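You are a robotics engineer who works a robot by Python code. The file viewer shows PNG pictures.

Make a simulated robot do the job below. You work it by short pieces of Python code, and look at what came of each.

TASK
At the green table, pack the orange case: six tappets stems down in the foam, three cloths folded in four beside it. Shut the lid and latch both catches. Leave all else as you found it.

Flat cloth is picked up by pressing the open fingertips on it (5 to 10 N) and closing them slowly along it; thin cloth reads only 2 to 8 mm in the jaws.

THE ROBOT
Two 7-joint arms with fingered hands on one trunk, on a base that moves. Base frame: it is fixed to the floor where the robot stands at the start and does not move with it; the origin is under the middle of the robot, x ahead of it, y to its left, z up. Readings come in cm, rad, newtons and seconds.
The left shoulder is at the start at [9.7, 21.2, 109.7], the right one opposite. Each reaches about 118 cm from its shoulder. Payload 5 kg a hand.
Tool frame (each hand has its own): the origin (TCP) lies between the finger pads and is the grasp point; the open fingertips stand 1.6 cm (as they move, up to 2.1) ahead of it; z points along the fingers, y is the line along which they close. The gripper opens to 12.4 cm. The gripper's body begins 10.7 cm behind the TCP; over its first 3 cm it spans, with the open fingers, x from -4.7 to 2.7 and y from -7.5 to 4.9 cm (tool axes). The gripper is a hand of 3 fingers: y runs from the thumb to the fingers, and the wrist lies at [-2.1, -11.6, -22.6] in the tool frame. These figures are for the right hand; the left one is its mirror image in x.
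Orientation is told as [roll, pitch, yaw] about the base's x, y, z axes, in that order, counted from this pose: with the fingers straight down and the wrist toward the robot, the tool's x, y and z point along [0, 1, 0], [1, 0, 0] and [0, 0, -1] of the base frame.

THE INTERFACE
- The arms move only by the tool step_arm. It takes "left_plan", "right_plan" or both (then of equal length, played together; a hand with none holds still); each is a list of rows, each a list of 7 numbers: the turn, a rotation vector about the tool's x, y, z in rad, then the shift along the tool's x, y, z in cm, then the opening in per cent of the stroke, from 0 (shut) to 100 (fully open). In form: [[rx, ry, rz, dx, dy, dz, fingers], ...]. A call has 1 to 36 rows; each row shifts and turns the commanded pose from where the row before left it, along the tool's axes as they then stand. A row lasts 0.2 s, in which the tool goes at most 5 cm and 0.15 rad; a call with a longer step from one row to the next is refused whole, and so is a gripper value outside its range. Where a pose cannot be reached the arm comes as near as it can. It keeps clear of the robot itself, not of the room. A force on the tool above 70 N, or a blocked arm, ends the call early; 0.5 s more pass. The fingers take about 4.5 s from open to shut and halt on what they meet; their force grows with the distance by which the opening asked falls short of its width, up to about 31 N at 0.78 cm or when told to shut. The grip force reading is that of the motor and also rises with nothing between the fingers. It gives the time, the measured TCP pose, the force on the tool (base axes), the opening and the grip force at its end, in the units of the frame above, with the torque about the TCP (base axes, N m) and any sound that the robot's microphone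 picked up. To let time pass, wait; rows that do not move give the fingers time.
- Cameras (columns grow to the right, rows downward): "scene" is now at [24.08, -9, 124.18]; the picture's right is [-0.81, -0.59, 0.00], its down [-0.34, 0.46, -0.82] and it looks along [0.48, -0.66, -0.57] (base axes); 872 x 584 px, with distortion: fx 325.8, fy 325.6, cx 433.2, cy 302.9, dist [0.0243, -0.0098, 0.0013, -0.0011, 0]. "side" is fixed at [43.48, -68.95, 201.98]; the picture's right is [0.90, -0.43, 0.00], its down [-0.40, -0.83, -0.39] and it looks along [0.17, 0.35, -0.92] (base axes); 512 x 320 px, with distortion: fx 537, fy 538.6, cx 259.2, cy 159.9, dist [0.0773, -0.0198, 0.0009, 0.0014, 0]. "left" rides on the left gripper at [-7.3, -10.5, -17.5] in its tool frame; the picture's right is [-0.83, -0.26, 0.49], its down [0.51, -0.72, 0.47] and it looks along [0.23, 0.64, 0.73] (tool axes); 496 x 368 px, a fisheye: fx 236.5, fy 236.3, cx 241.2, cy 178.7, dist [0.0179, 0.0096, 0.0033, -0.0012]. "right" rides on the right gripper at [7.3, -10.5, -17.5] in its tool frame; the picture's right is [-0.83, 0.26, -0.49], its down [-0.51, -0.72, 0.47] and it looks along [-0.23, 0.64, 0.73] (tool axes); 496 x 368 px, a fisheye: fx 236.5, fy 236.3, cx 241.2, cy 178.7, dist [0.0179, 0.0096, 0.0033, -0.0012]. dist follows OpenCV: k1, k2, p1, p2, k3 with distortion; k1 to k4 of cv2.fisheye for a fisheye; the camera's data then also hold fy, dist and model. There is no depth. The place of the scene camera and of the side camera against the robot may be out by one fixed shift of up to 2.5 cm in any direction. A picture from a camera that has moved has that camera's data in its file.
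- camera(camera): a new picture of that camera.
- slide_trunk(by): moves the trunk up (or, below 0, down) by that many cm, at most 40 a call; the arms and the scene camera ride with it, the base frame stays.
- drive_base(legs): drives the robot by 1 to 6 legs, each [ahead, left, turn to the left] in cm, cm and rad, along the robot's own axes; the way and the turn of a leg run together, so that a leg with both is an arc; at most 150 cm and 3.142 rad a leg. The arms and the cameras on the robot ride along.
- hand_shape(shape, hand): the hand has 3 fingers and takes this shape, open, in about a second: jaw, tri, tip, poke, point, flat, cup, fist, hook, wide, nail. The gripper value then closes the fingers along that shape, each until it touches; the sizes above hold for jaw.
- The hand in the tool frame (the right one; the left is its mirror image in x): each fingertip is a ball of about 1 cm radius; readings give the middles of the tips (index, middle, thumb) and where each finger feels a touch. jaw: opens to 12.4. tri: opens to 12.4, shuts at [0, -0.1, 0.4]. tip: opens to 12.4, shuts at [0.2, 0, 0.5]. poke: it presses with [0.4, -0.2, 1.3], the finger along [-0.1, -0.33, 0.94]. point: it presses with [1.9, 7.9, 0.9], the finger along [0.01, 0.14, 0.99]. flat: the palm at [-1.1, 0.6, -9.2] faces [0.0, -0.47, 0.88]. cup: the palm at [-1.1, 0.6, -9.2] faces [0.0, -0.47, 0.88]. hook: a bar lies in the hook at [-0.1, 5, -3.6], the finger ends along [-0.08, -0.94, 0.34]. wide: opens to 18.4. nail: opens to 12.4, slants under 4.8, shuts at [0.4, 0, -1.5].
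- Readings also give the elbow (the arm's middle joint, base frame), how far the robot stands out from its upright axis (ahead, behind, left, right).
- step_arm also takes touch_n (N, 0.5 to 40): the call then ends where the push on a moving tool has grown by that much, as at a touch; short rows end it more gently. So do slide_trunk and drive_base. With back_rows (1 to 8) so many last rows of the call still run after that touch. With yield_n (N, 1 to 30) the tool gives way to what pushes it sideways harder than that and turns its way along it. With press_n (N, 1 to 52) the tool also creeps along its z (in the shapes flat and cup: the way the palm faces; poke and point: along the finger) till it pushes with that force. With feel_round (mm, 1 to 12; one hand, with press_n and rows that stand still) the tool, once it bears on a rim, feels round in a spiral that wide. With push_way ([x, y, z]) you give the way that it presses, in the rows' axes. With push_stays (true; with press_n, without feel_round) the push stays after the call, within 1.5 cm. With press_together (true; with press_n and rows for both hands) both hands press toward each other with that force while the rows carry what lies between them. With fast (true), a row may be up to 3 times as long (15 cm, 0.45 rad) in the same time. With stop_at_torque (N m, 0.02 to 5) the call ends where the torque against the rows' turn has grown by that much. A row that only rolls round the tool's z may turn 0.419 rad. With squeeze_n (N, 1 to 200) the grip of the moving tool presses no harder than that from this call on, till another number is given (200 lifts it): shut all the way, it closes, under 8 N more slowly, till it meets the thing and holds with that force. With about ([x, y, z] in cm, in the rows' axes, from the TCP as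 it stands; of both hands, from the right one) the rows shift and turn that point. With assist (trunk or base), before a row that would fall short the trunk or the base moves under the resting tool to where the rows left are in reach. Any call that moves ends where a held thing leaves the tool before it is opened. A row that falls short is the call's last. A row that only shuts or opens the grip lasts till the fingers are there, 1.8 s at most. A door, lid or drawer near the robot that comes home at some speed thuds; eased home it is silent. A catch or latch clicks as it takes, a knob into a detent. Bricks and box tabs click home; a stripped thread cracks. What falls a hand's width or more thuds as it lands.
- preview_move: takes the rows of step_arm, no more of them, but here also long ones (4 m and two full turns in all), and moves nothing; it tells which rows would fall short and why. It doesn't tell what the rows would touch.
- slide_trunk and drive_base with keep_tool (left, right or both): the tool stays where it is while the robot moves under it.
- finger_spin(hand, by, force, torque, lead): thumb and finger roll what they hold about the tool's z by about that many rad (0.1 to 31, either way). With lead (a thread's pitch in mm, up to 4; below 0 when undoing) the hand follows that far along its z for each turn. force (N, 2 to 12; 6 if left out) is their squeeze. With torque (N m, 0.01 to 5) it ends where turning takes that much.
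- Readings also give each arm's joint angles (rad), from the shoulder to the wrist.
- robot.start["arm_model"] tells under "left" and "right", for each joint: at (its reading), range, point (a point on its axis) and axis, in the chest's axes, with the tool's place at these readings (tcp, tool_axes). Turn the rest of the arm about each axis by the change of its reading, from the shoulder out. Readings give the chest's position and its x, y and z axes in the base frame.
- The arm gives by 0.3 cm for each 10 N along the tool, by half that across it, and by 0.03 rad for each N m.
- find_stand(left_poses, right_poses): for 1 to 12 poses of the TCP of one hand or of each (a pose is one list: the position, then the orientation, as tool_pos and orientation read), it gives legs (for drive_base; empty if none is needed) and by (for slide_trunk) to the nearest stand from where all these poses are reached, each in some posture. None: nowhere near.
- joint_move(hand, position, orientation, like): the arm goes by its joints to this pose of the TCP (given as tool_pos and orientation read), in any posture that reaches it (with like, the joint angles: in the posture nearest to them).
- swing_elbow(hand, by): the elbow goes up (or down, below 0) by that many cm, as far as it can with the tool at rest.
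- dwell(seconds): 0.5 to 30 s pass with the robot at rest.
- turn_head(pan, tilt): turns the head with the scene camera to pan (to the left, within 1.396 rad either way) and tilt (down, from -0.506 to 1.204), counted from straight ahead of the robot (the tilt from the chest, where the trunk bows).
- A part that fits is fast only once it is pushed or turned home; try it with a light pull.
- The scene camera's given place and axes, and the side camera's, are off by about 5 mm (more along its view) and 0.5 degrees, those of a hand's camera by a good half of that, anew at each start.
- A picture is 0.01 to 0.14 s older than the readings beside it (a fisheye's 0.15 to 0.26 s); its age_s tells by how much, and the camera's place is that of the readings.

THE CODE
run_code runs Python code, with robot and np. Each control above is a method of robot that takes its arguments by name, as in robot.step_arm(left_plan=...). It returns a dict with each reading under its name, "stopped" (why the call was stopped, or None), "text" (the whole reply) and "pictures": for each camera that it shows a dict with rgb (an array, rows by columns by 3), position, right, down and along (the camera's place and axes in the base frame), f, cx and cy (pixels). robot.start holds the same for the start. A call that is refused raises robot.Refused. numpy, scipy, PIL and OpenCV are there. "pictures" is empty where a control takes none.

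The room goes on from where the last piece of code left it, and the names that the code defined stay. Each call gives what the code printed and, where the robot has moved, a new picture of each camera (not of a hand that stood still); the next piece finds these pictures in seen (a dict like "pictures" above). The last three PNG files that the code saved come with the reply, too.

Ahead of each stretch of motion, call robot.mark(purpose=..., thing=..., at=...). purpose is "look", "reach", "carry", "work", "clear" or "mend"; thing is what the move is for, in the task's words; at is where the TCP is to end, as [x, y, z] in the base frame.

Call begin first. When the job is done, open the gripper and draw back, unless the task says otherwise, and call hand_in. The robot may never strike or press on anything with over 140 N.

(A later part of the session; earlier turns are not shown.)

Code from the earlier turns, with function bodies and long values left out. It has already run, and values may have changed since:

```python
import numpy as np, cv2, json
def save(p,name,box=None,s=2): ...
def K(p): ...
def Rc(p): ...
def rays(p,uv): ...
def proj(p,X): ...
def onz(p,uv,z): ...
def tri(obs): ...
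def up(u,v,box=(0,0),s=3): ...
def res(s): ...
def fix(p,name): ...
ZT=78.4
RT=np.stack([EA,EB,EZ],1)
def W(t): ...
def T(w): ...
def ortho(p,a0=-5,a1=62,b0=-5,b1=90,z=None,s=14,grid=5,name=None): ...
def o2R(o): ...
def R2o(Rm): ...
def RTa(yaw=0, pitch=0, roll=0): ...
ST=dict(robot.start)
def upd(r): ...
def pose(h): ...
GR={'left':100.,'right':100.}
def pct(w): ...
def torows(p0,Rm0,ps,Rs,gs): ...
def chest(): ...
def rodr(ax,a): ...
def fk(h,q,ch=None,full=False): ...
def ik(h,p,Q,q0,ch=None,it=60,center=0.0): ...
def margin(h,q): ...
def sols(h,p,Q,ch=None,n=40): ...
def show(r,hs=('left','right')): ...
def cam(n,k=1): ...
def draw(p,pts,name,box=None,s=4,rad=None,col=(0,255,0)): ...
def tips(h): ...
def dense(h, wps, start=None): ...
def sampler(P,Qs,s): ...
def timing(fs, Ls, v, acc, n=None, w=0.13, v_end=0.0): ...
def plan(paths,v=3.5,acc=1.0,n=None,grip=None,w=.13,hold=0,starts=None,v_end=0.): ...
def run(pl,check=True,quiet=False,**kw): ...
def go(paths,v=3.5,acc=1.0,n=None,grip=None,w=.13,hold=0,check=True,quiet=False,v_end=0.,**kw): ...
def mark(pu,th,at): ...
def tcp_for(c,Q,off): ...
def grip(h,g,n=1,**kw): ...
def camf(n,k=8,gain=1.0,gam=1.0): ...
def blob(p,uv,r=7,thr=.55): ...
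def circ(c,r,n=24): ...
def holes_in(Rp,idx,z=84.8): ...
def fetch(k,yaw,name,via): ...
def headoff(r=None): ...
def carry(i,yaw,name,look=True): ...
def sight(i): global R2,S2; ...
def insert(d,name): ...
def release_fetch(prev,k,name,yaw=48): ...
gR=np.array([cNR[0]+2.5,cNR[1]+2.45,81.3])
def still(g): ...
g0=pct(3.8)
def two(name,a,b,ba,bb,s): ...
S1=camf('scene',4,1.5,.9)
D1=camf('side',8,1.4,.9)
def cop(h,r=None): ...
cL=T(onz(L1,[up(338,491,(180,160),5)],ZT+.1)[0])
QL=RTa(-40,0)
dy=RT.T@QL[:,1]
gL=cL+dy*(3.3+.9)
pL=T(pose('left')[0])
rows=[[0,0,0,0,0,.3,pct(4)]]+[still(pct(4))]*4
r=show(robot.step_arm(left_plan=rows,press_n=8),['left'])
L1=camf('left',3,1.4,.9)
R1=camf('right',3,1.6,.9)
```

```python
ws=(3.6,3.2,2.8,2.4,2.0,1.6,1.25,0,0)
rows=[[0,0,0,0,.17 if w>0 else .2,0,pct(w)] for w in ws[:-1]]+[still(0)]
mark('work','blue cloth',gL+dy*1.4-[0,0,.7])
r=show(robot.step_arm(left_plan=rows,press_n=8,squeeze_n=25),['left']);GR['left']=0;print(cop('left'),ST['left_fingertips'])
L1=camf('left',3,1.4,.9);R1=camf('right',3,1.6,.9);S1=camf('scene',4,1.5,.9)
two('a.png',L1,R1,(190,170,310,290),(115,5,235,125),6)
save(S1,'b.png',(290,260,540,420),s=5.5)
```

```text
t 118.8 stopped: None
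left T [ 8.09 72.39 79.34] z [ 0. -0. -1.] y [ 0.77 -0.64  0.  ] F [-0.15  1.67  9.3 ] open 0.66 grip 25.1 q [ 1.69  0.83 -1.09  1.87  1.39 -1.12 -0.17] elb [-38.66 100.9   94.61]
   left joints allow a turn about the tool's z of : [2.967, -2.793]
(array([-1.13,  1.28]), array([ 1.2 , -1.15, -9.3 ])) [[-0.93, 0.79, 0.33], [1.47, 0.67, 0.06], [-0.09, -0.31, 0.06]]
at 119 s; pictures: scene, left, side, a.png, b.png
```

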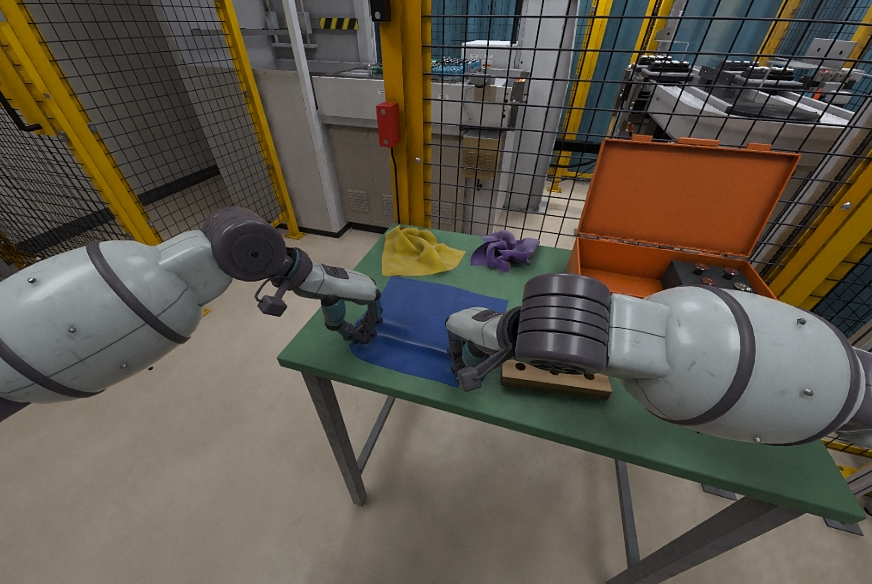

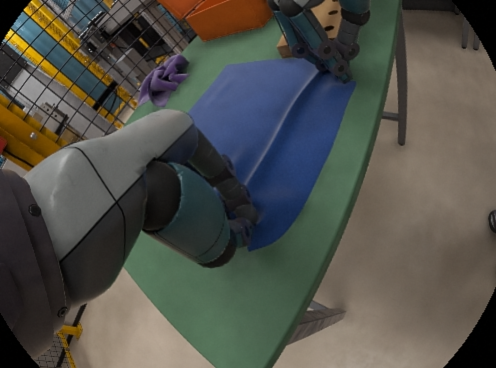

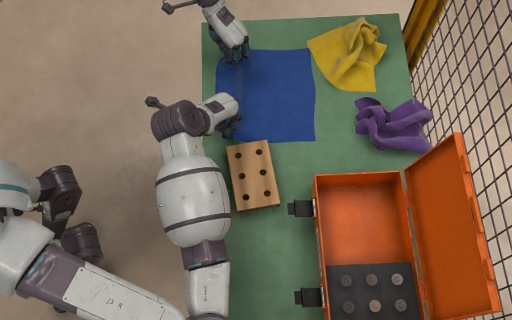

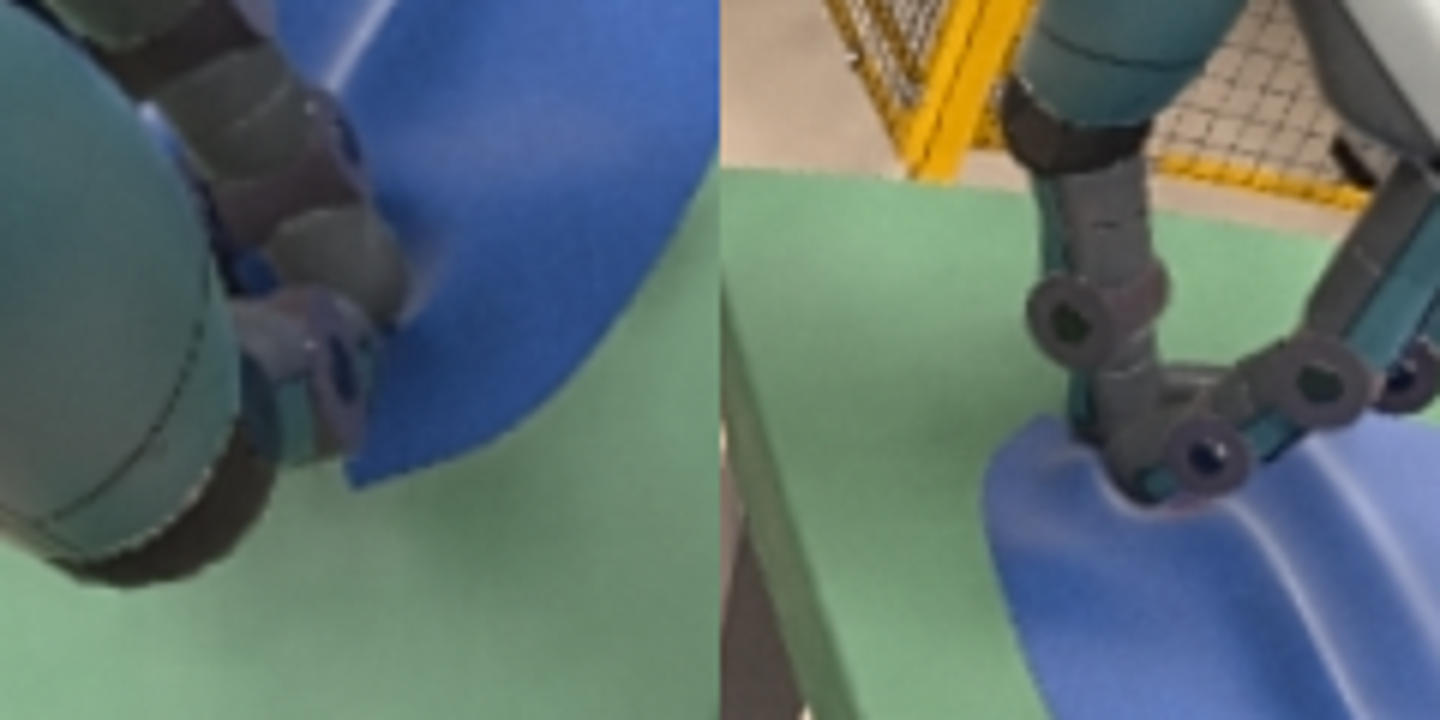

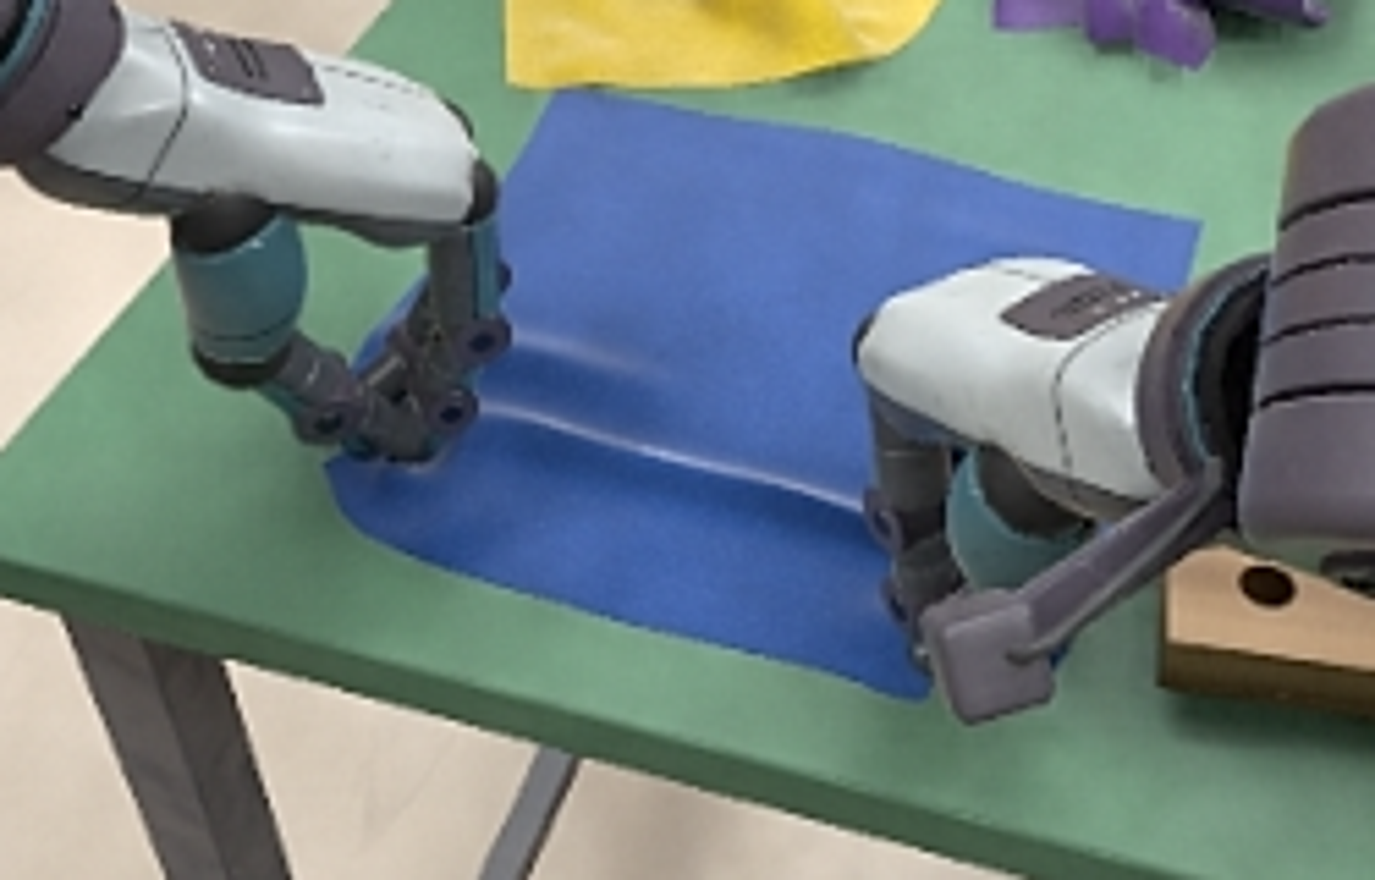

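```python
pL=T(pose('left')[0]);pR=T(pose('right')[0])
QR=RTa(40,0)
mark('work','blue cloth',pR+[1.5,.5,5])
r=go({'left':[([pL[0]+.2,pL[1],82],QL),([pL[0]+1.0,pL[1],85],QL)],'right':[([pR[0]+.4,pR[1]+.2,82],QR),([pR[0]+1.8,pR[1]+.5,85],QR)]},v=1.2,acc=.5)
print(ST['left_fingertips'],ST['right_fingertips'])
L1=camf('left',3,1.4,.9);R1=camf('right',3,1.6,.9);S1=camf('scene',4,1.5,.9)
two('a.png',L1,R1,(190,0,380,300),(110,0,300,300),3.8)
save(S1,'b.png',(290,250,540,410),s=5.5)
```

```text
rows 8
t 120.1 stopped: stopped in row 5 (left hand): the held thing left the tool; the commanded pose is now the measured one
left T [ 8.39 72.47 82.2 ] z [-0.  0. -1.] y [ 0.77 -0.64 -0.  ] F [ 0.17 -0.15  0.2 ] open 0.16 grip 24.9 q [ 1.73  0.82 -1.07  1.87  1.41 -1.16 -0.16] elb [-37.92 100.99  95.69]
right T [ 5.66 51.21 82.29] z [-0.   -0.01 -1.  ] y [ 0.77  0.64 -0.  ] F [-0.32 -0.02 -0.3 ] open 0.0 grip 25.1 q [ 1.7   0.86 -1.15  2.32  0.81 -1.48  1.02] elb [ 2.86 -0.62 95.2 ]
   left joints allow a turn about the tool's z of : [2.967, -2.793]
   right joints allow a turn about the tool's z of : [1.745, -4.014]
   stopped in row 5 (left hand) : the held thing left the tool; the commanded pose is now the measured one
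[[-0.87, 0.8, 0.44], [1.45, 0.33, 0.26], [-0.01, -0.22, -0.1]] [[1.04, 0.41, 0.56], [-1.69, 0.17, 0.47], [-0.38, 0.18, 0.0]]
at 121 s; pictures: scene, right, left, side, a.png, b.png
```

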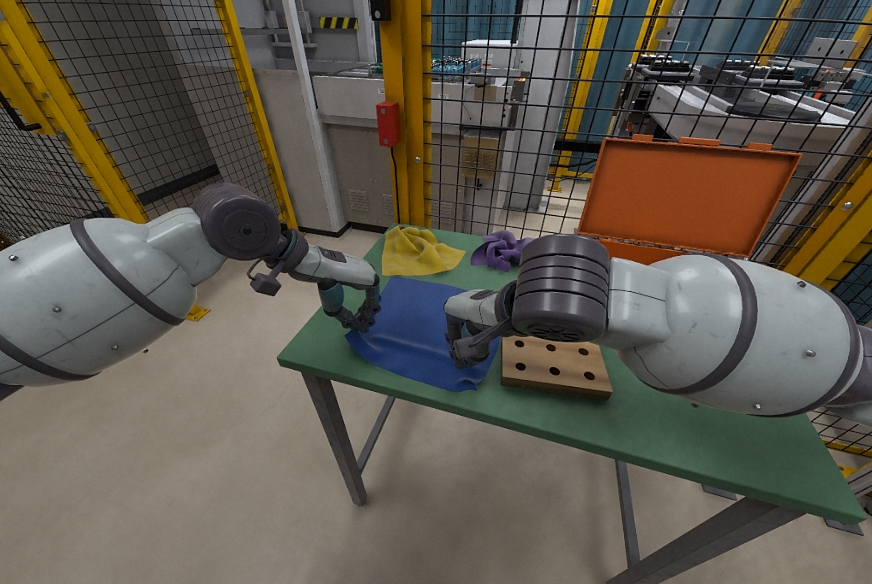

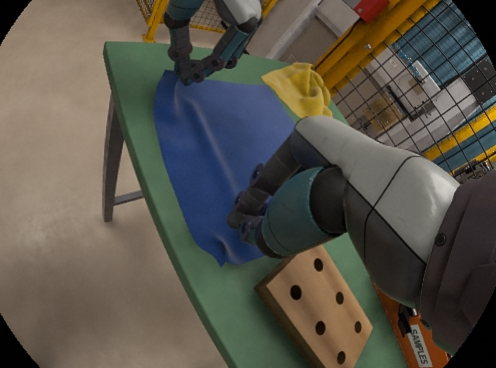

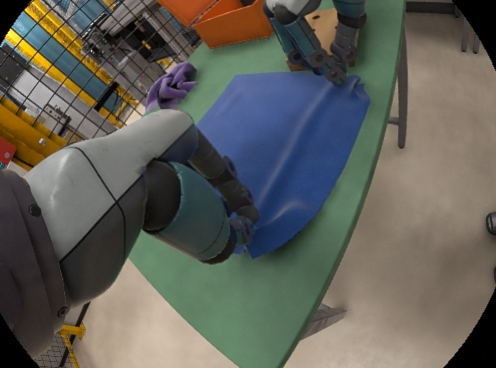

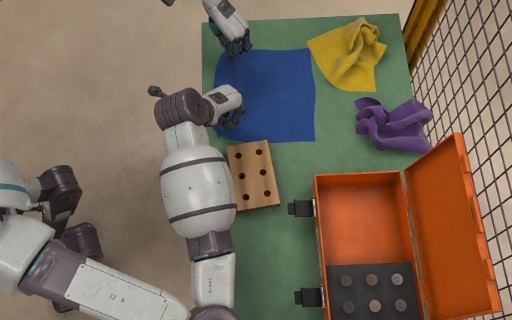

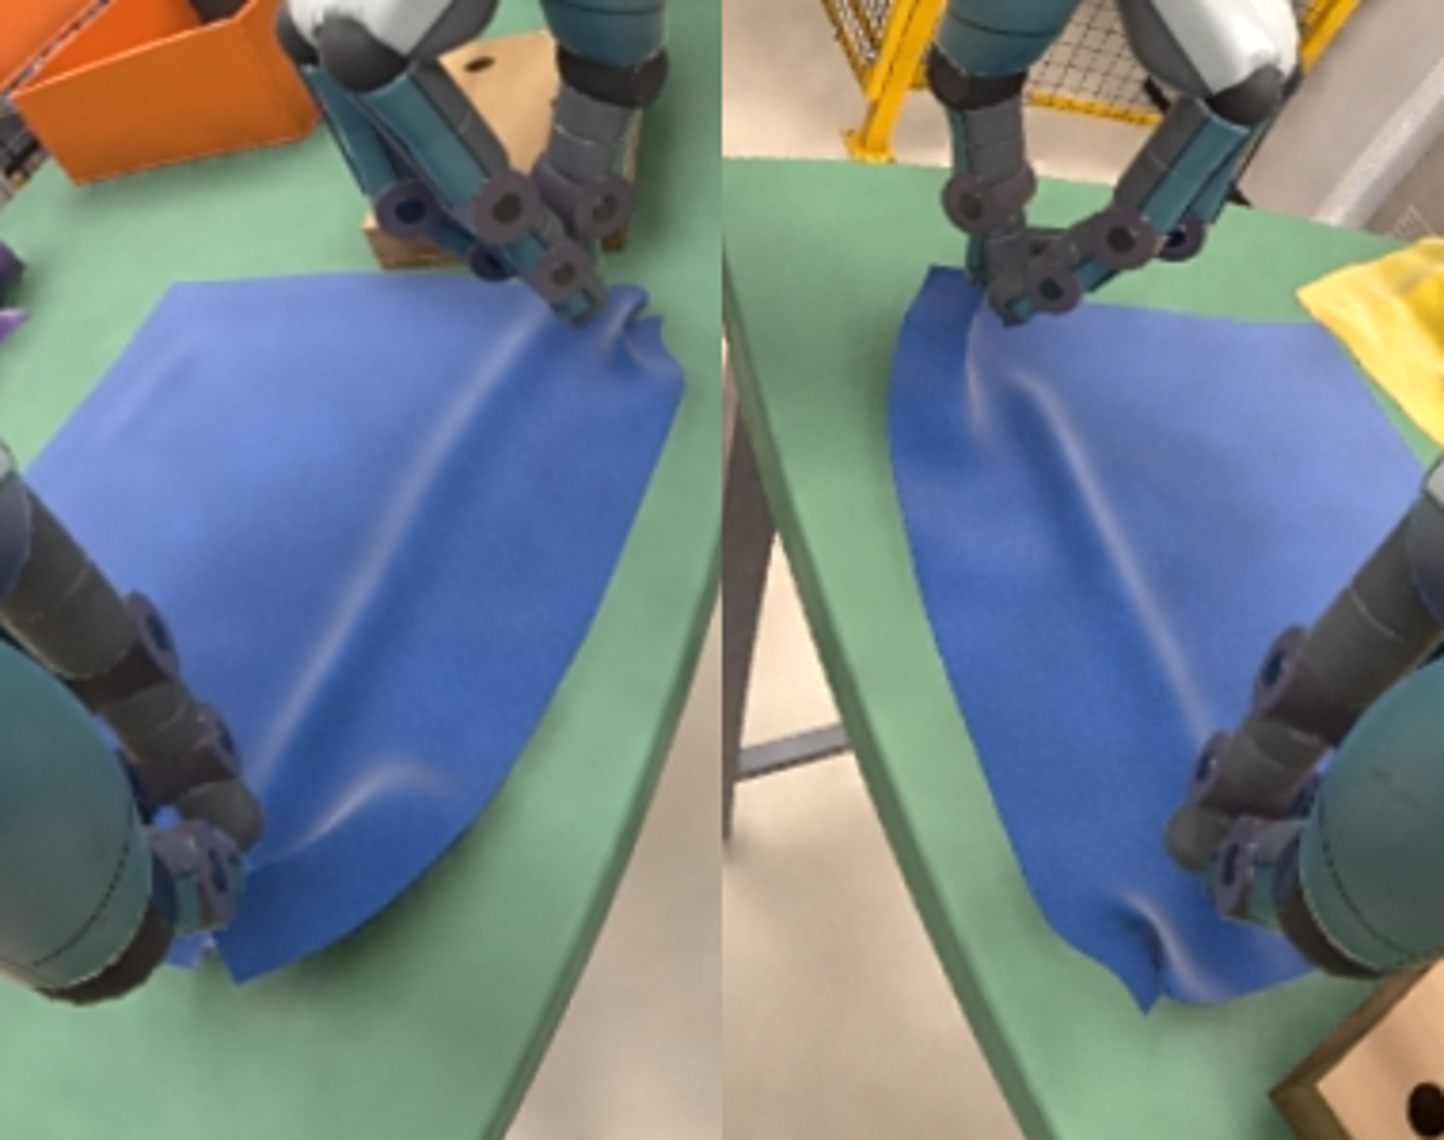

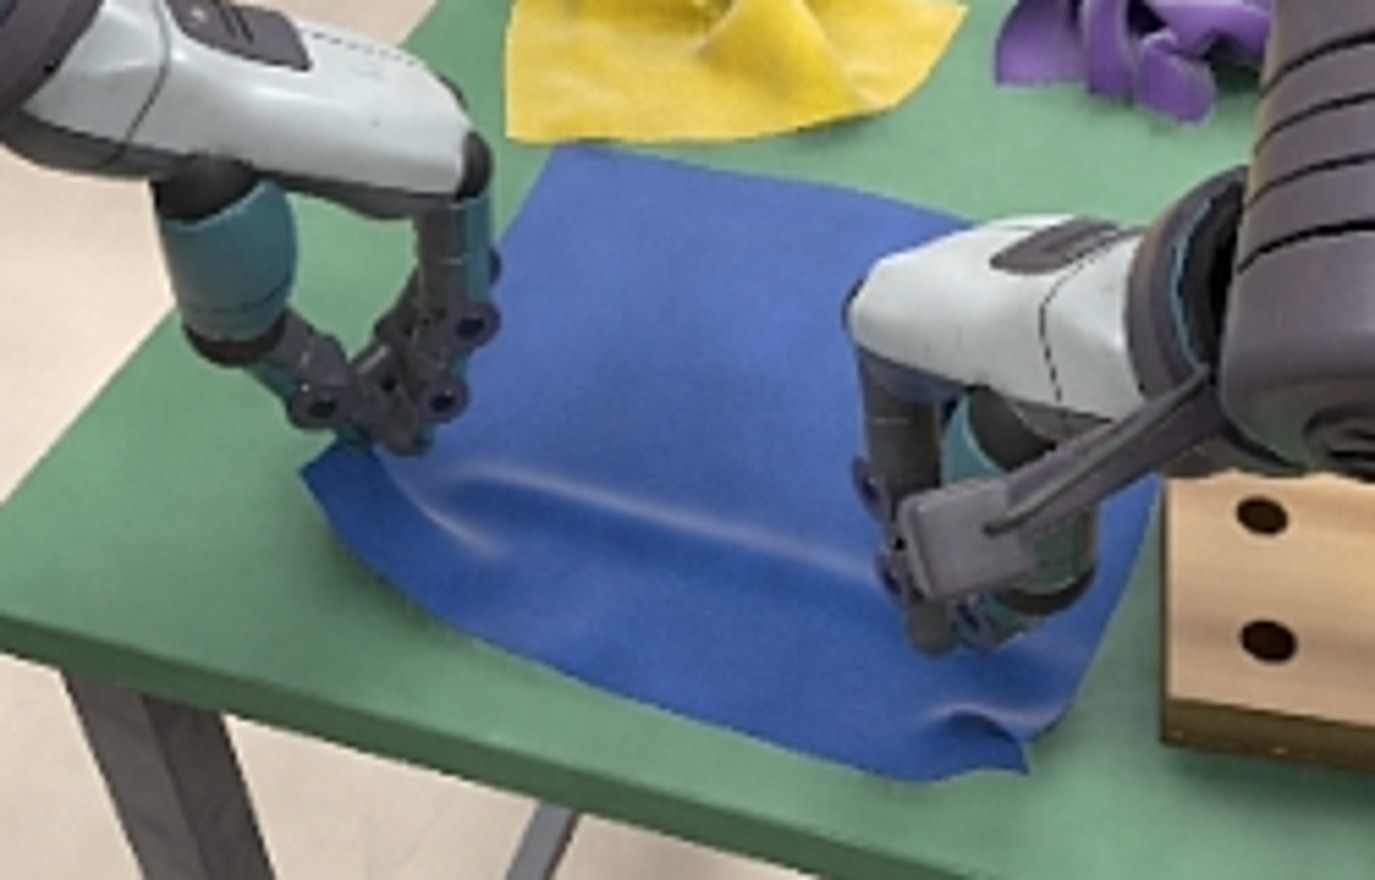

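```python
L1=camf('left',8,1.7,.9);R1=camf('right',8,1.7,.9);S1=camf('scene',8,1.7,.9);D1=camf('side',8,1.5,.9)
two('a.png',R1,S1,(145,45,225,125),(325,295,405,375),9)
two('b.png',L1,R1,(215,190,305,280),(185,200,275,290),8)
ortho(D1,-2,36,42,88,s=24,name='c.png')
```

```text
at 121 s; pictures: a.png, b.png, c.png
```

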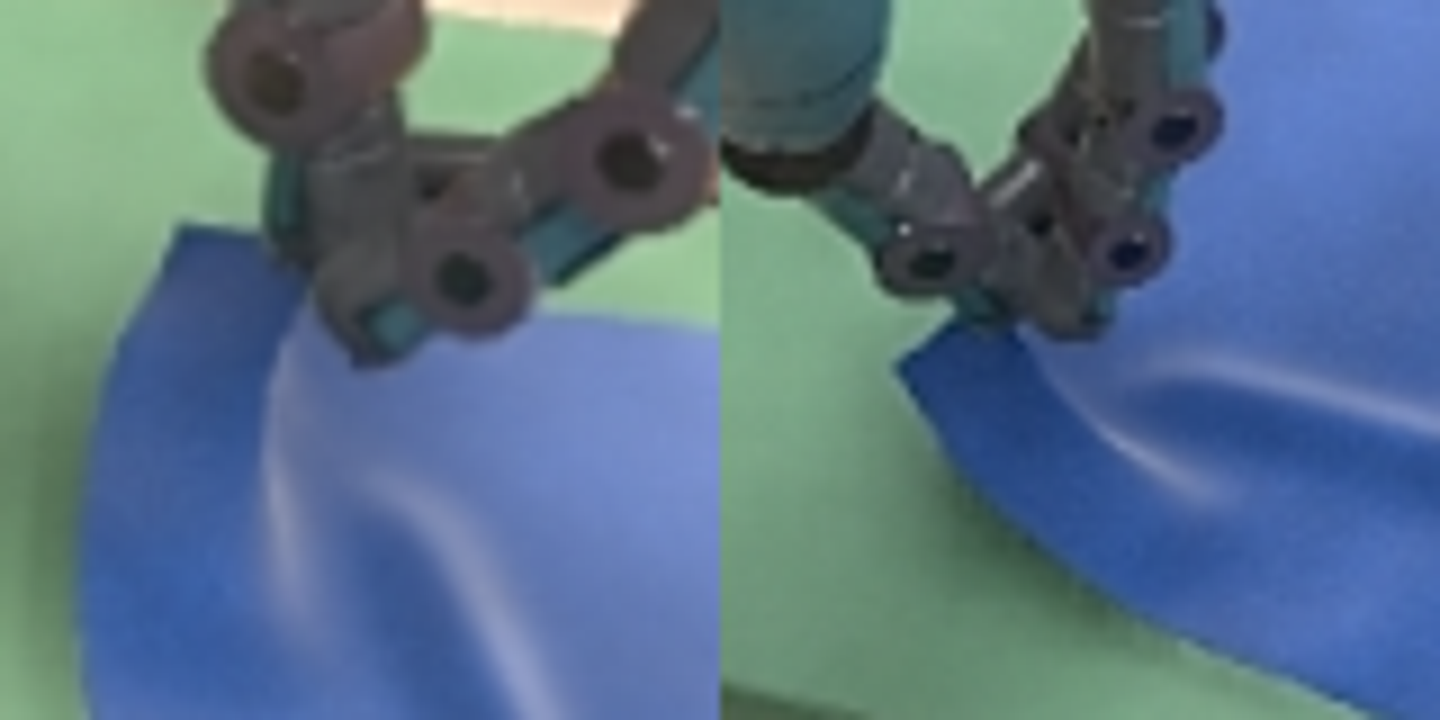

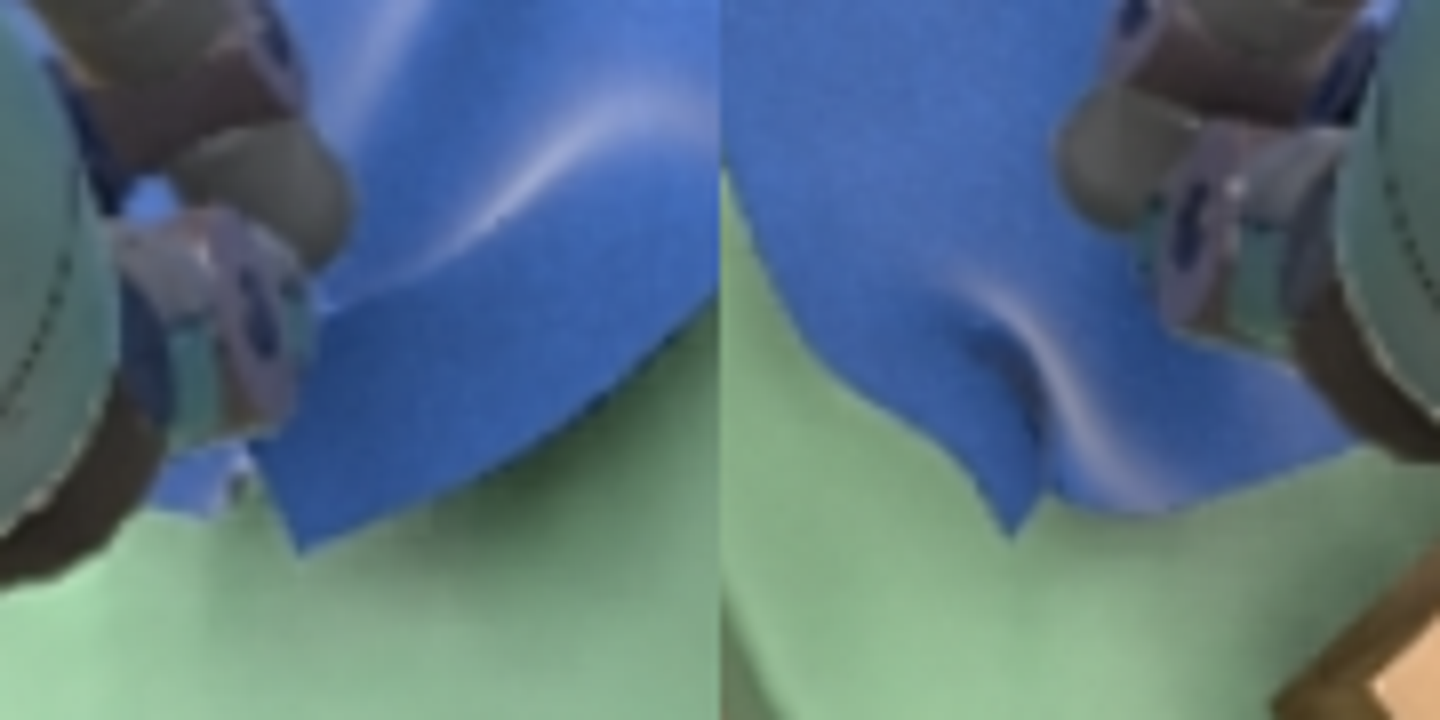

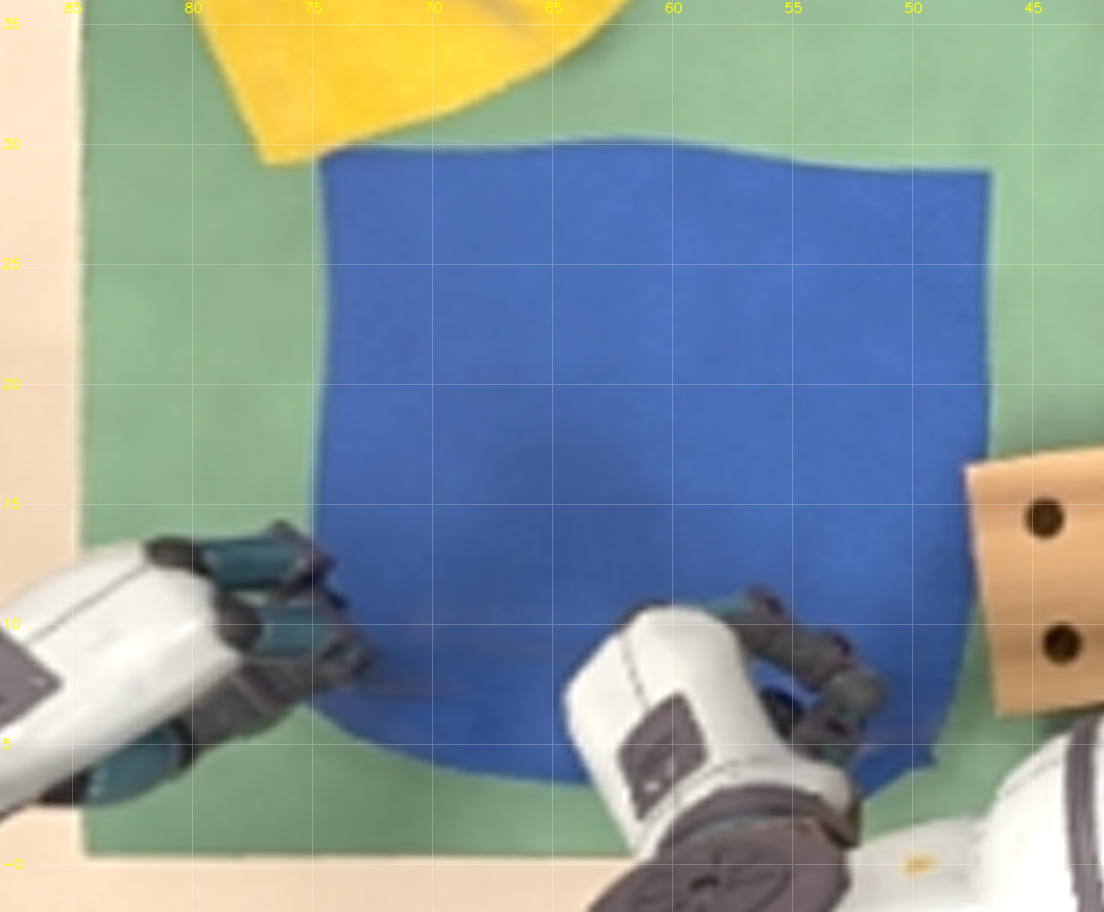

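```python
pL=T(pose('left')[0])
tg=np.array([4.3,74.4,80.1])
mark('mend','blue cloth',tg)
r=go({'left':[([6.2,73.4,81.3],QL),(tg,QL)]},v=1.2,acc=.5)
r=grip('left',pct(3.2),1)
r=go({'left':[(tg+[0,0,2],QL),([9,73.5,85],RTa(-25))]},v=2,acc=.6,grip={'left':lambda u:pct(3.2) if u<.3 else pct(8)})
L1=camf('left',4,1.4,.9);S1=camf('scene',4,1.5,.9);D1=camf('side',6,1.5,.9)
save(S1,'b.png',(290,250,540,410),s=5.5)
ortho(D1,-2,36,42,88,s=24,name='c.png')
```

```text
rows 7
t 122.6 stopped: None
left T [ 4.26 74.41 80.09] z [ 0.  0. -1.] y [ 0.77 -0.64  0.  ] F [ 0.05  0.13 -0.3 ] open 0.0 grip 0.0 q [ 1.66  0.92 -1.05  1.95  1.42 -1.12 -0.18] elb [-42.61 102.38  95.29]
   left joints allow a turn about the tool's z of : [2.967, -2.793]
t 123.8 stopped: None
left T [ 4.3  74.39 80.14] z [ 0.  0. -1.] y [ 0.77 -0.64  0.  ] F [0.18 0.08 0.  ] open 2.85 grip 0.1 q [ 1.66  0.92 -1.05  1.95  1.42 -1.12 -0.18] elb [-42.52 102.41  95.39]
   left_mean force : [0.18, -0.13, 0.04]
   right_mean force : [-0.24, 0.13, -0.13]
   left joints allow a turn about the tool's z of : [2.967, -2.793]
rows 8
t 125.9 stopped: None
left T [ 9.01 73.49 84.96] z [-0. -0. -1.] y [ 0.9  -0.43 -0.  ] F [ 0.13 -0.05 -0.1 ] open 8.12 grip 0.1 q [ 1.75  0.84 -1.06  1.93  1.26 -1.19  0.16] elb [-38.07 101.34  96.81]
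   left joints allow a turn about the tool's z of : [3.142, -2.618]
at 126 s; pictures: scene, left, side, b.png, c.png
```

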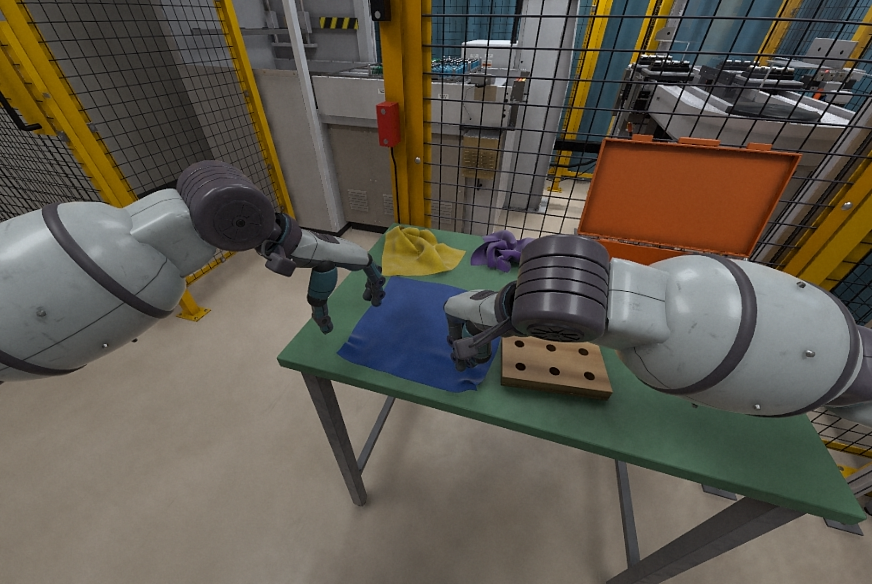

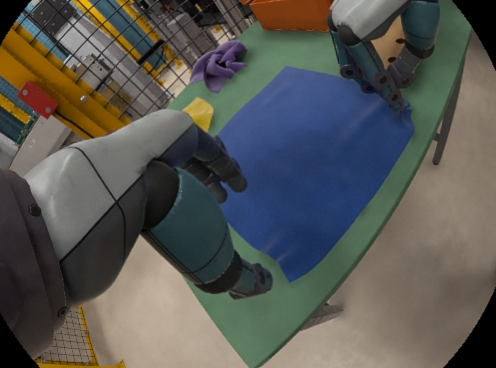

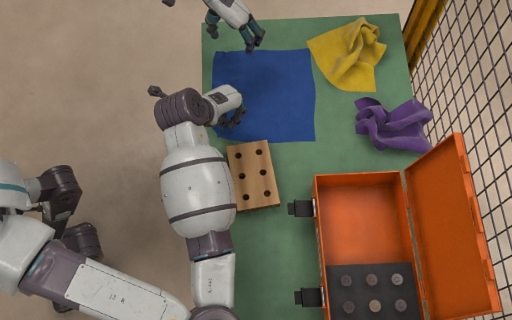

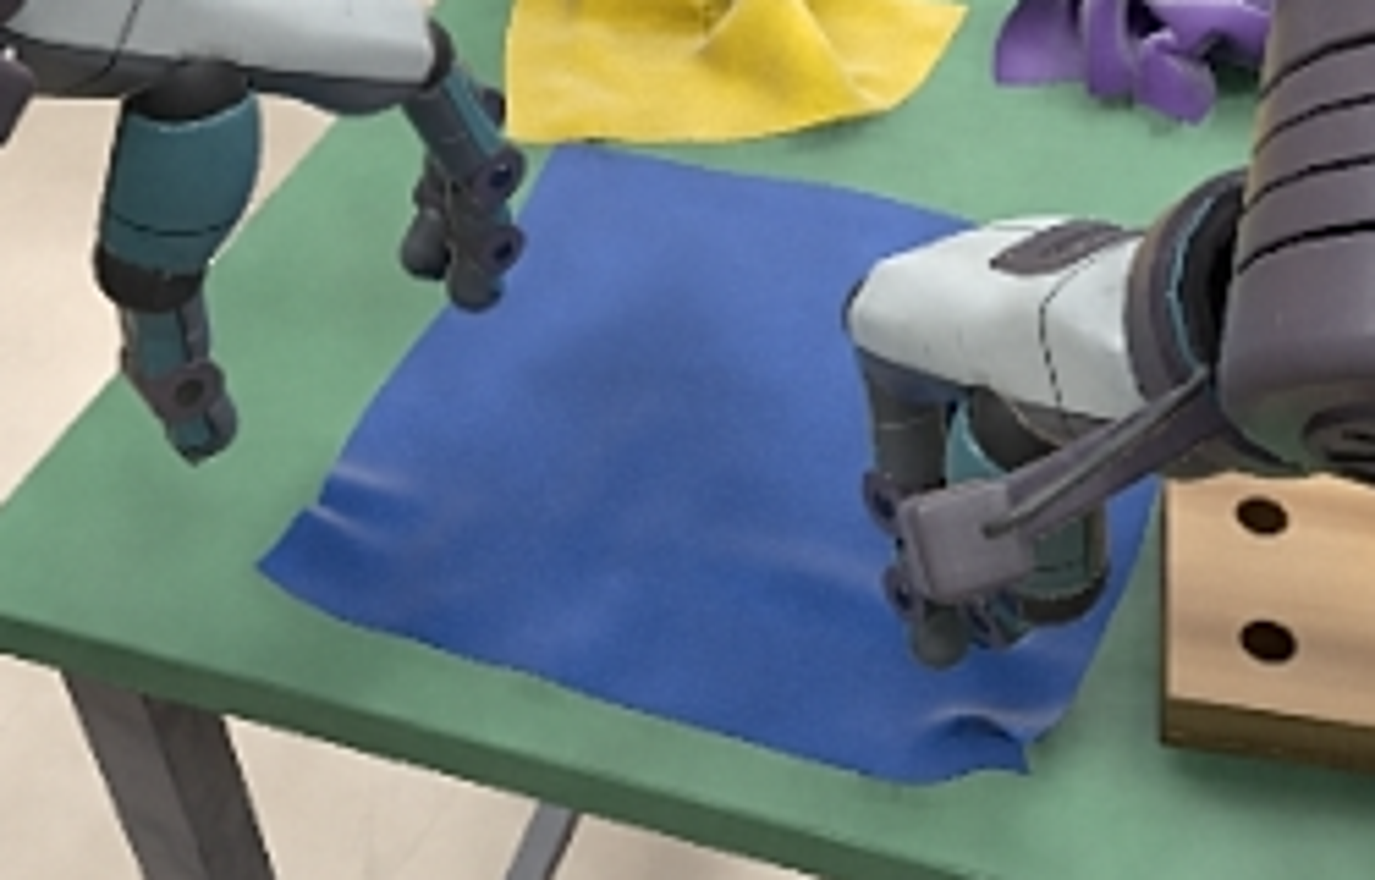

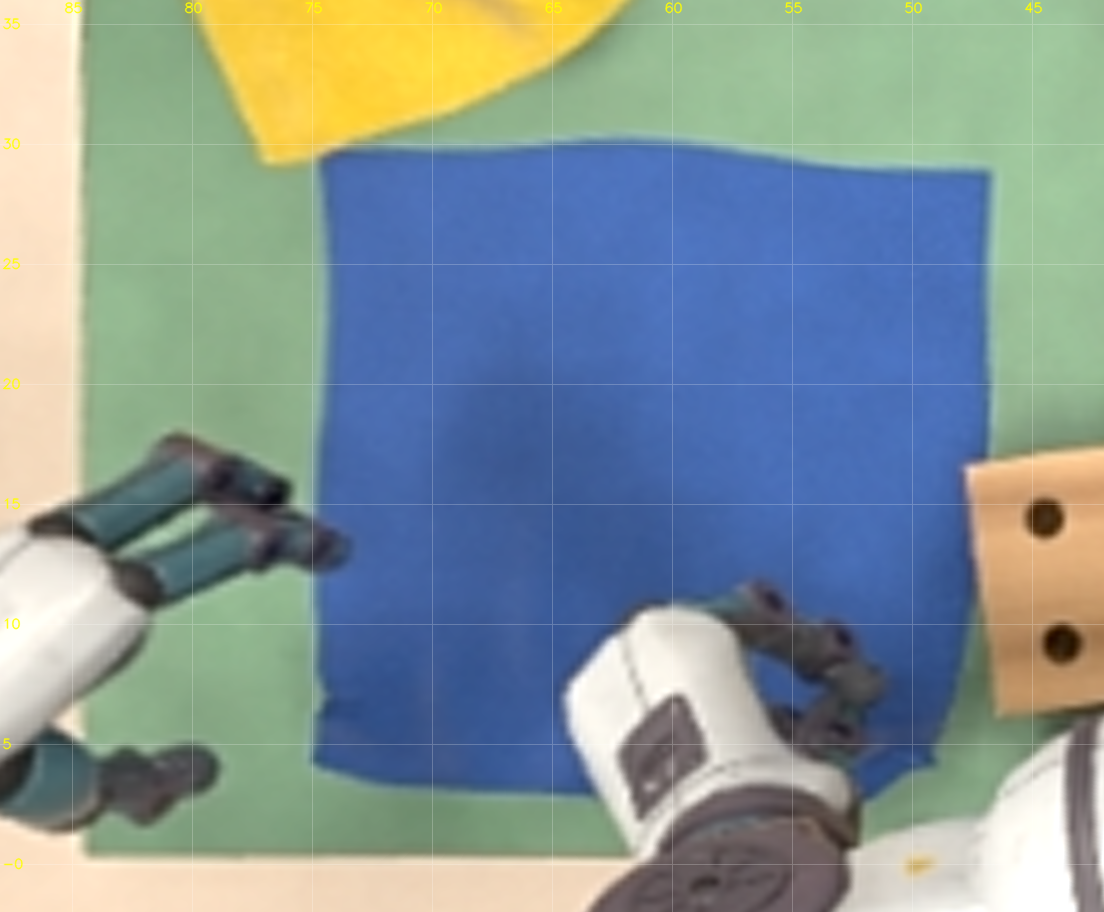

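```python
Q0=RTa(0)
gL=np.array([15.6,71.4,80.5]);gR=np.array([15.1,50.6,80.7])
mark('reach','blue cloth',gR-[0,0,.7])
pl=plan({'left':[(gL+[-1,.3,3],RTa(-5)),(gL,Q0)],'right':[(gR+[-2,0,2.5],RTa(8)),(gR,Q0)]},v=2,acc=.6,n=16,grip={'left':pct(8),'right':pct(8)})
r=run(pl)
rows=[[0,0,0,0,0,.4,pct(8)]]+[still(pct(8))]*5
r=show(robot.step_arm(left_plan=rows,right_plan=rows,press_n=8));print(cop('left'),cop('right'));print(ST['left_fingertips'],ST['right_fingertips'])
L1=camf('left',4,1.4,.9);R1=camf('right',4,1.4,.9)
two('a.png',L1,R1,(150,60,400,360),(100,60,350,360),3)
```

```text
rows 16
t 129.6 stopped: None
left T [15.55 71.43 80.55] z [ 0. -0. -1.] y [1.   0.01 0.  ] F [ 0.12 -0.28  0.  ] open 8.12 grip 0.1 q [ 1.73  0.68 -1.12  1.86  0.87 -1.29  0.68] elb [-32.15  97.53  93.88]
right T [15.08 50.61 80.78] z [ 0.  0. -1.] y [1. 0. 0.] F [-0.41 -0.06  0.  ] open 8.27 grip 0.0 q [ 1.7   0.72 -1.14  2.12  0.63 -1.83  1.49] elb [ 4.49  5.34 93.11]
   left joints allow a turn about the tool's z of : [3.491, -2.269]
   right joints allow a turn about the tool's z of : [1.396, -4.538]
t 131.4 stopped: None
left T [15.56 71.42 79.48] z [ 0.01  0.   -1.  ] y [1.   0.01 0.01] F [0.28 0.88 7.6 ] open 7.92 grip 0.0 q [ 1.72  0.68 -1.12  1.86  0.84 -1.27  0.68] elb [-32.42  97.43  93.19]
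right T [15.02 50.64 79.75] z [-0.  0. -1.] y [1. 0. 0.] F [-0.21  0.24  8.6 ] open 6.58 grip 1.7 q [ 1.68  0.72 -1.15  2.11  0.61 -1.82  1.49] elb [ 4.13  5.17 92.5 ]
   left_mean force : [0.55, 0.16, 5.8]
   left_touch : [None, None, [-0.51, -5.7, 1.55]]
   right_mean force : [-0.26, 0.21, 6.43]
   right_touch : [[1.46, 4.67, 1.56], None, [0.57, -4.69, 1.62]]
   left joints allow a turn about the tool's z of : [3.491, -2.269]
   right joints allow a turn about the tool's z of : [1.396, -4.538]
(array([2.65, 3.32]), array([ 0.89,  0.37, -7.59])) (array([ 0.54, -0.08]), array([ 0.27, -0.21, -8.6 ]))
[[-0.94, 4.9, 0.51], [1.54, 5.03, 0.46], [0.04, -5.14, 0.26]] [[0.92, 4.4, 0.55], [-1.55, 4.16, 0.48], [-0.03, -4.21, 0.41]]
at 131 s; pictures: scene, right, left, side, a.png
```

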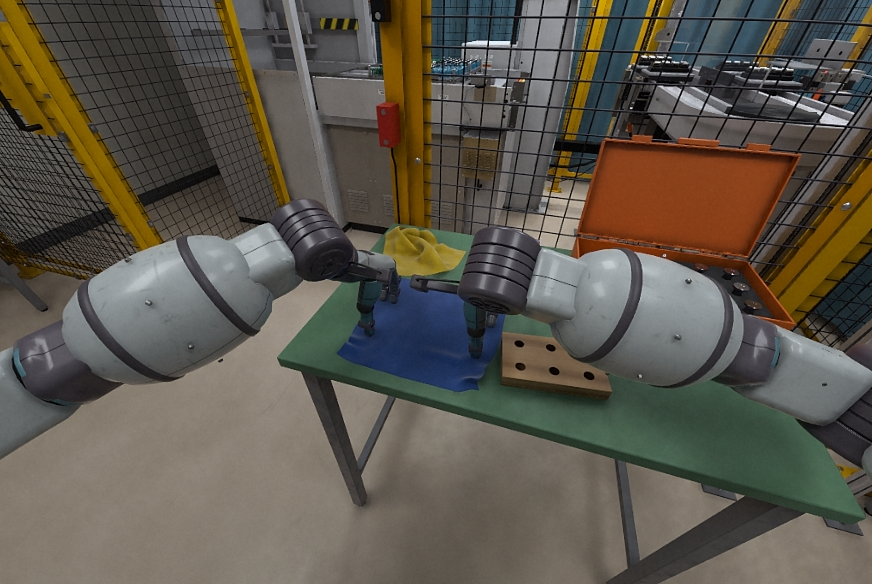

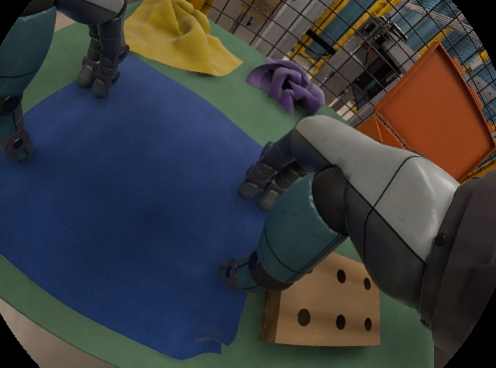

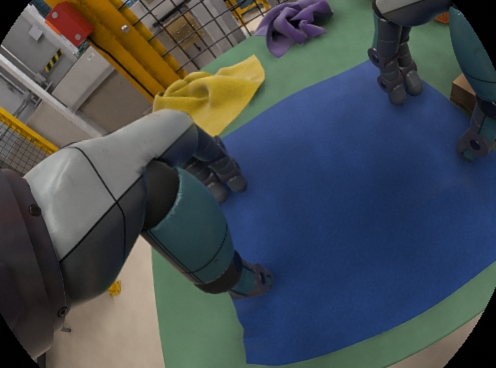

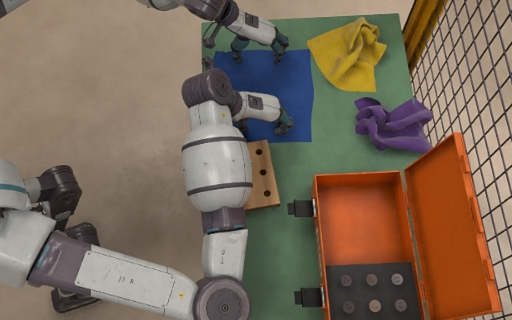

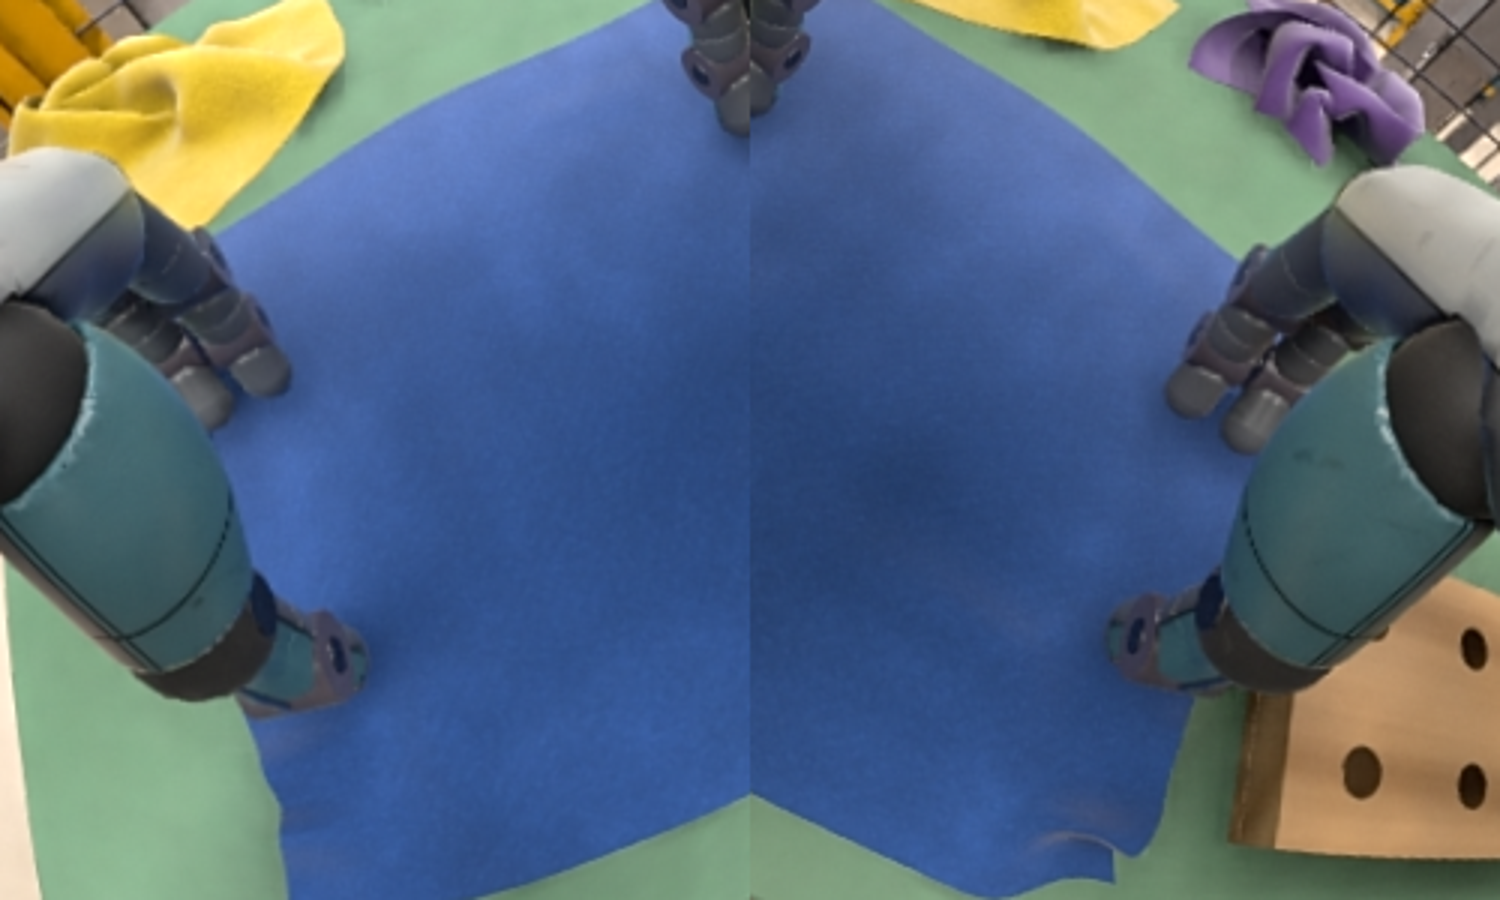

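```python
def ramp(w0,step=.45): 
    ws=list(np.arange(w0-step,1.25,-step))+[0,0];return ws
wl=ramp(7.9);wr=list(np.minimum(np.array(wl),6.5))
mark('work','blue cloth',gR-[0,0,.9])
r=show(robot.step_arm(left_plan=[still(pct(w)) for w in wl],right_plan=[still(pct(w)) for w in wr],press_n=8,squeeze_n=12));GR['left']=GR['right']=0
print(cop('left'),cop('right'));print(ST['left_fingertips'],ST['right_fingertips'])
L1=camf('left',4,1.6,.9);R1=camf('right',4,1.6,.9);D1=camf('side',6,1.5,.9)
two('a.png',L1,R1,(190,30,496,360),(0,30,306,360),2.5)
ortho(D1,-2,36,42,88,s=24,name='c.png')
```

```text
t 138.4 stopped: None
left T [15.6  71.33 79.4 ] z [ 0.01 -0.   -1.  ] y [1.   0.01 0.01] F [ 1.08 -0.52  8.5 ] open 0.92 grip 11.6 q [ 1.71  0.68 -1.12  1.85  0.85 -1.27  0.68] elb [-32.44  97.42  93.1 ]
right T [15.2  50.61 79.6 ] z [ 0.01  0.01 -1.  ] y [1.   0.   0.01] F [ 2.16 -0.51  8.8 ] open 1.16 grip 12.5 q [ 1.68  0.72 -1.15  2.11  0.6  -1.81  1.49] elb [ 4.14  5.18 92.4 ]
   left_mean force : [0.3, -0.6, 7.77]
   right_mean force : [0.95, -0.33, 7.7]
   right_touch : [[1.41, 1.22, 1.48], None, None]
   left joints allow a turn about the tool's z of : [3.491, -2.269]
   right joints allow a turn about the tool's z of : [1.396, -4.538]
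(array([-0.08,  0.89]), array([-0.55,  1.18, -8.49])) (array([1.18, 2.  ]), array([-0.47,  2.24, -8.78]))
[[-0.78, 1.06, 0.42], [1.55, 1.29, 0.41], [-0.13, -0.88, 0.21]] [[0.83, 1.17, 0.39], [-1.42, 1.41, 0.37], [0.14, -0.79, 0.1]]
at 138 s; pictures: scene, right, left, side, a.png, c.png
```

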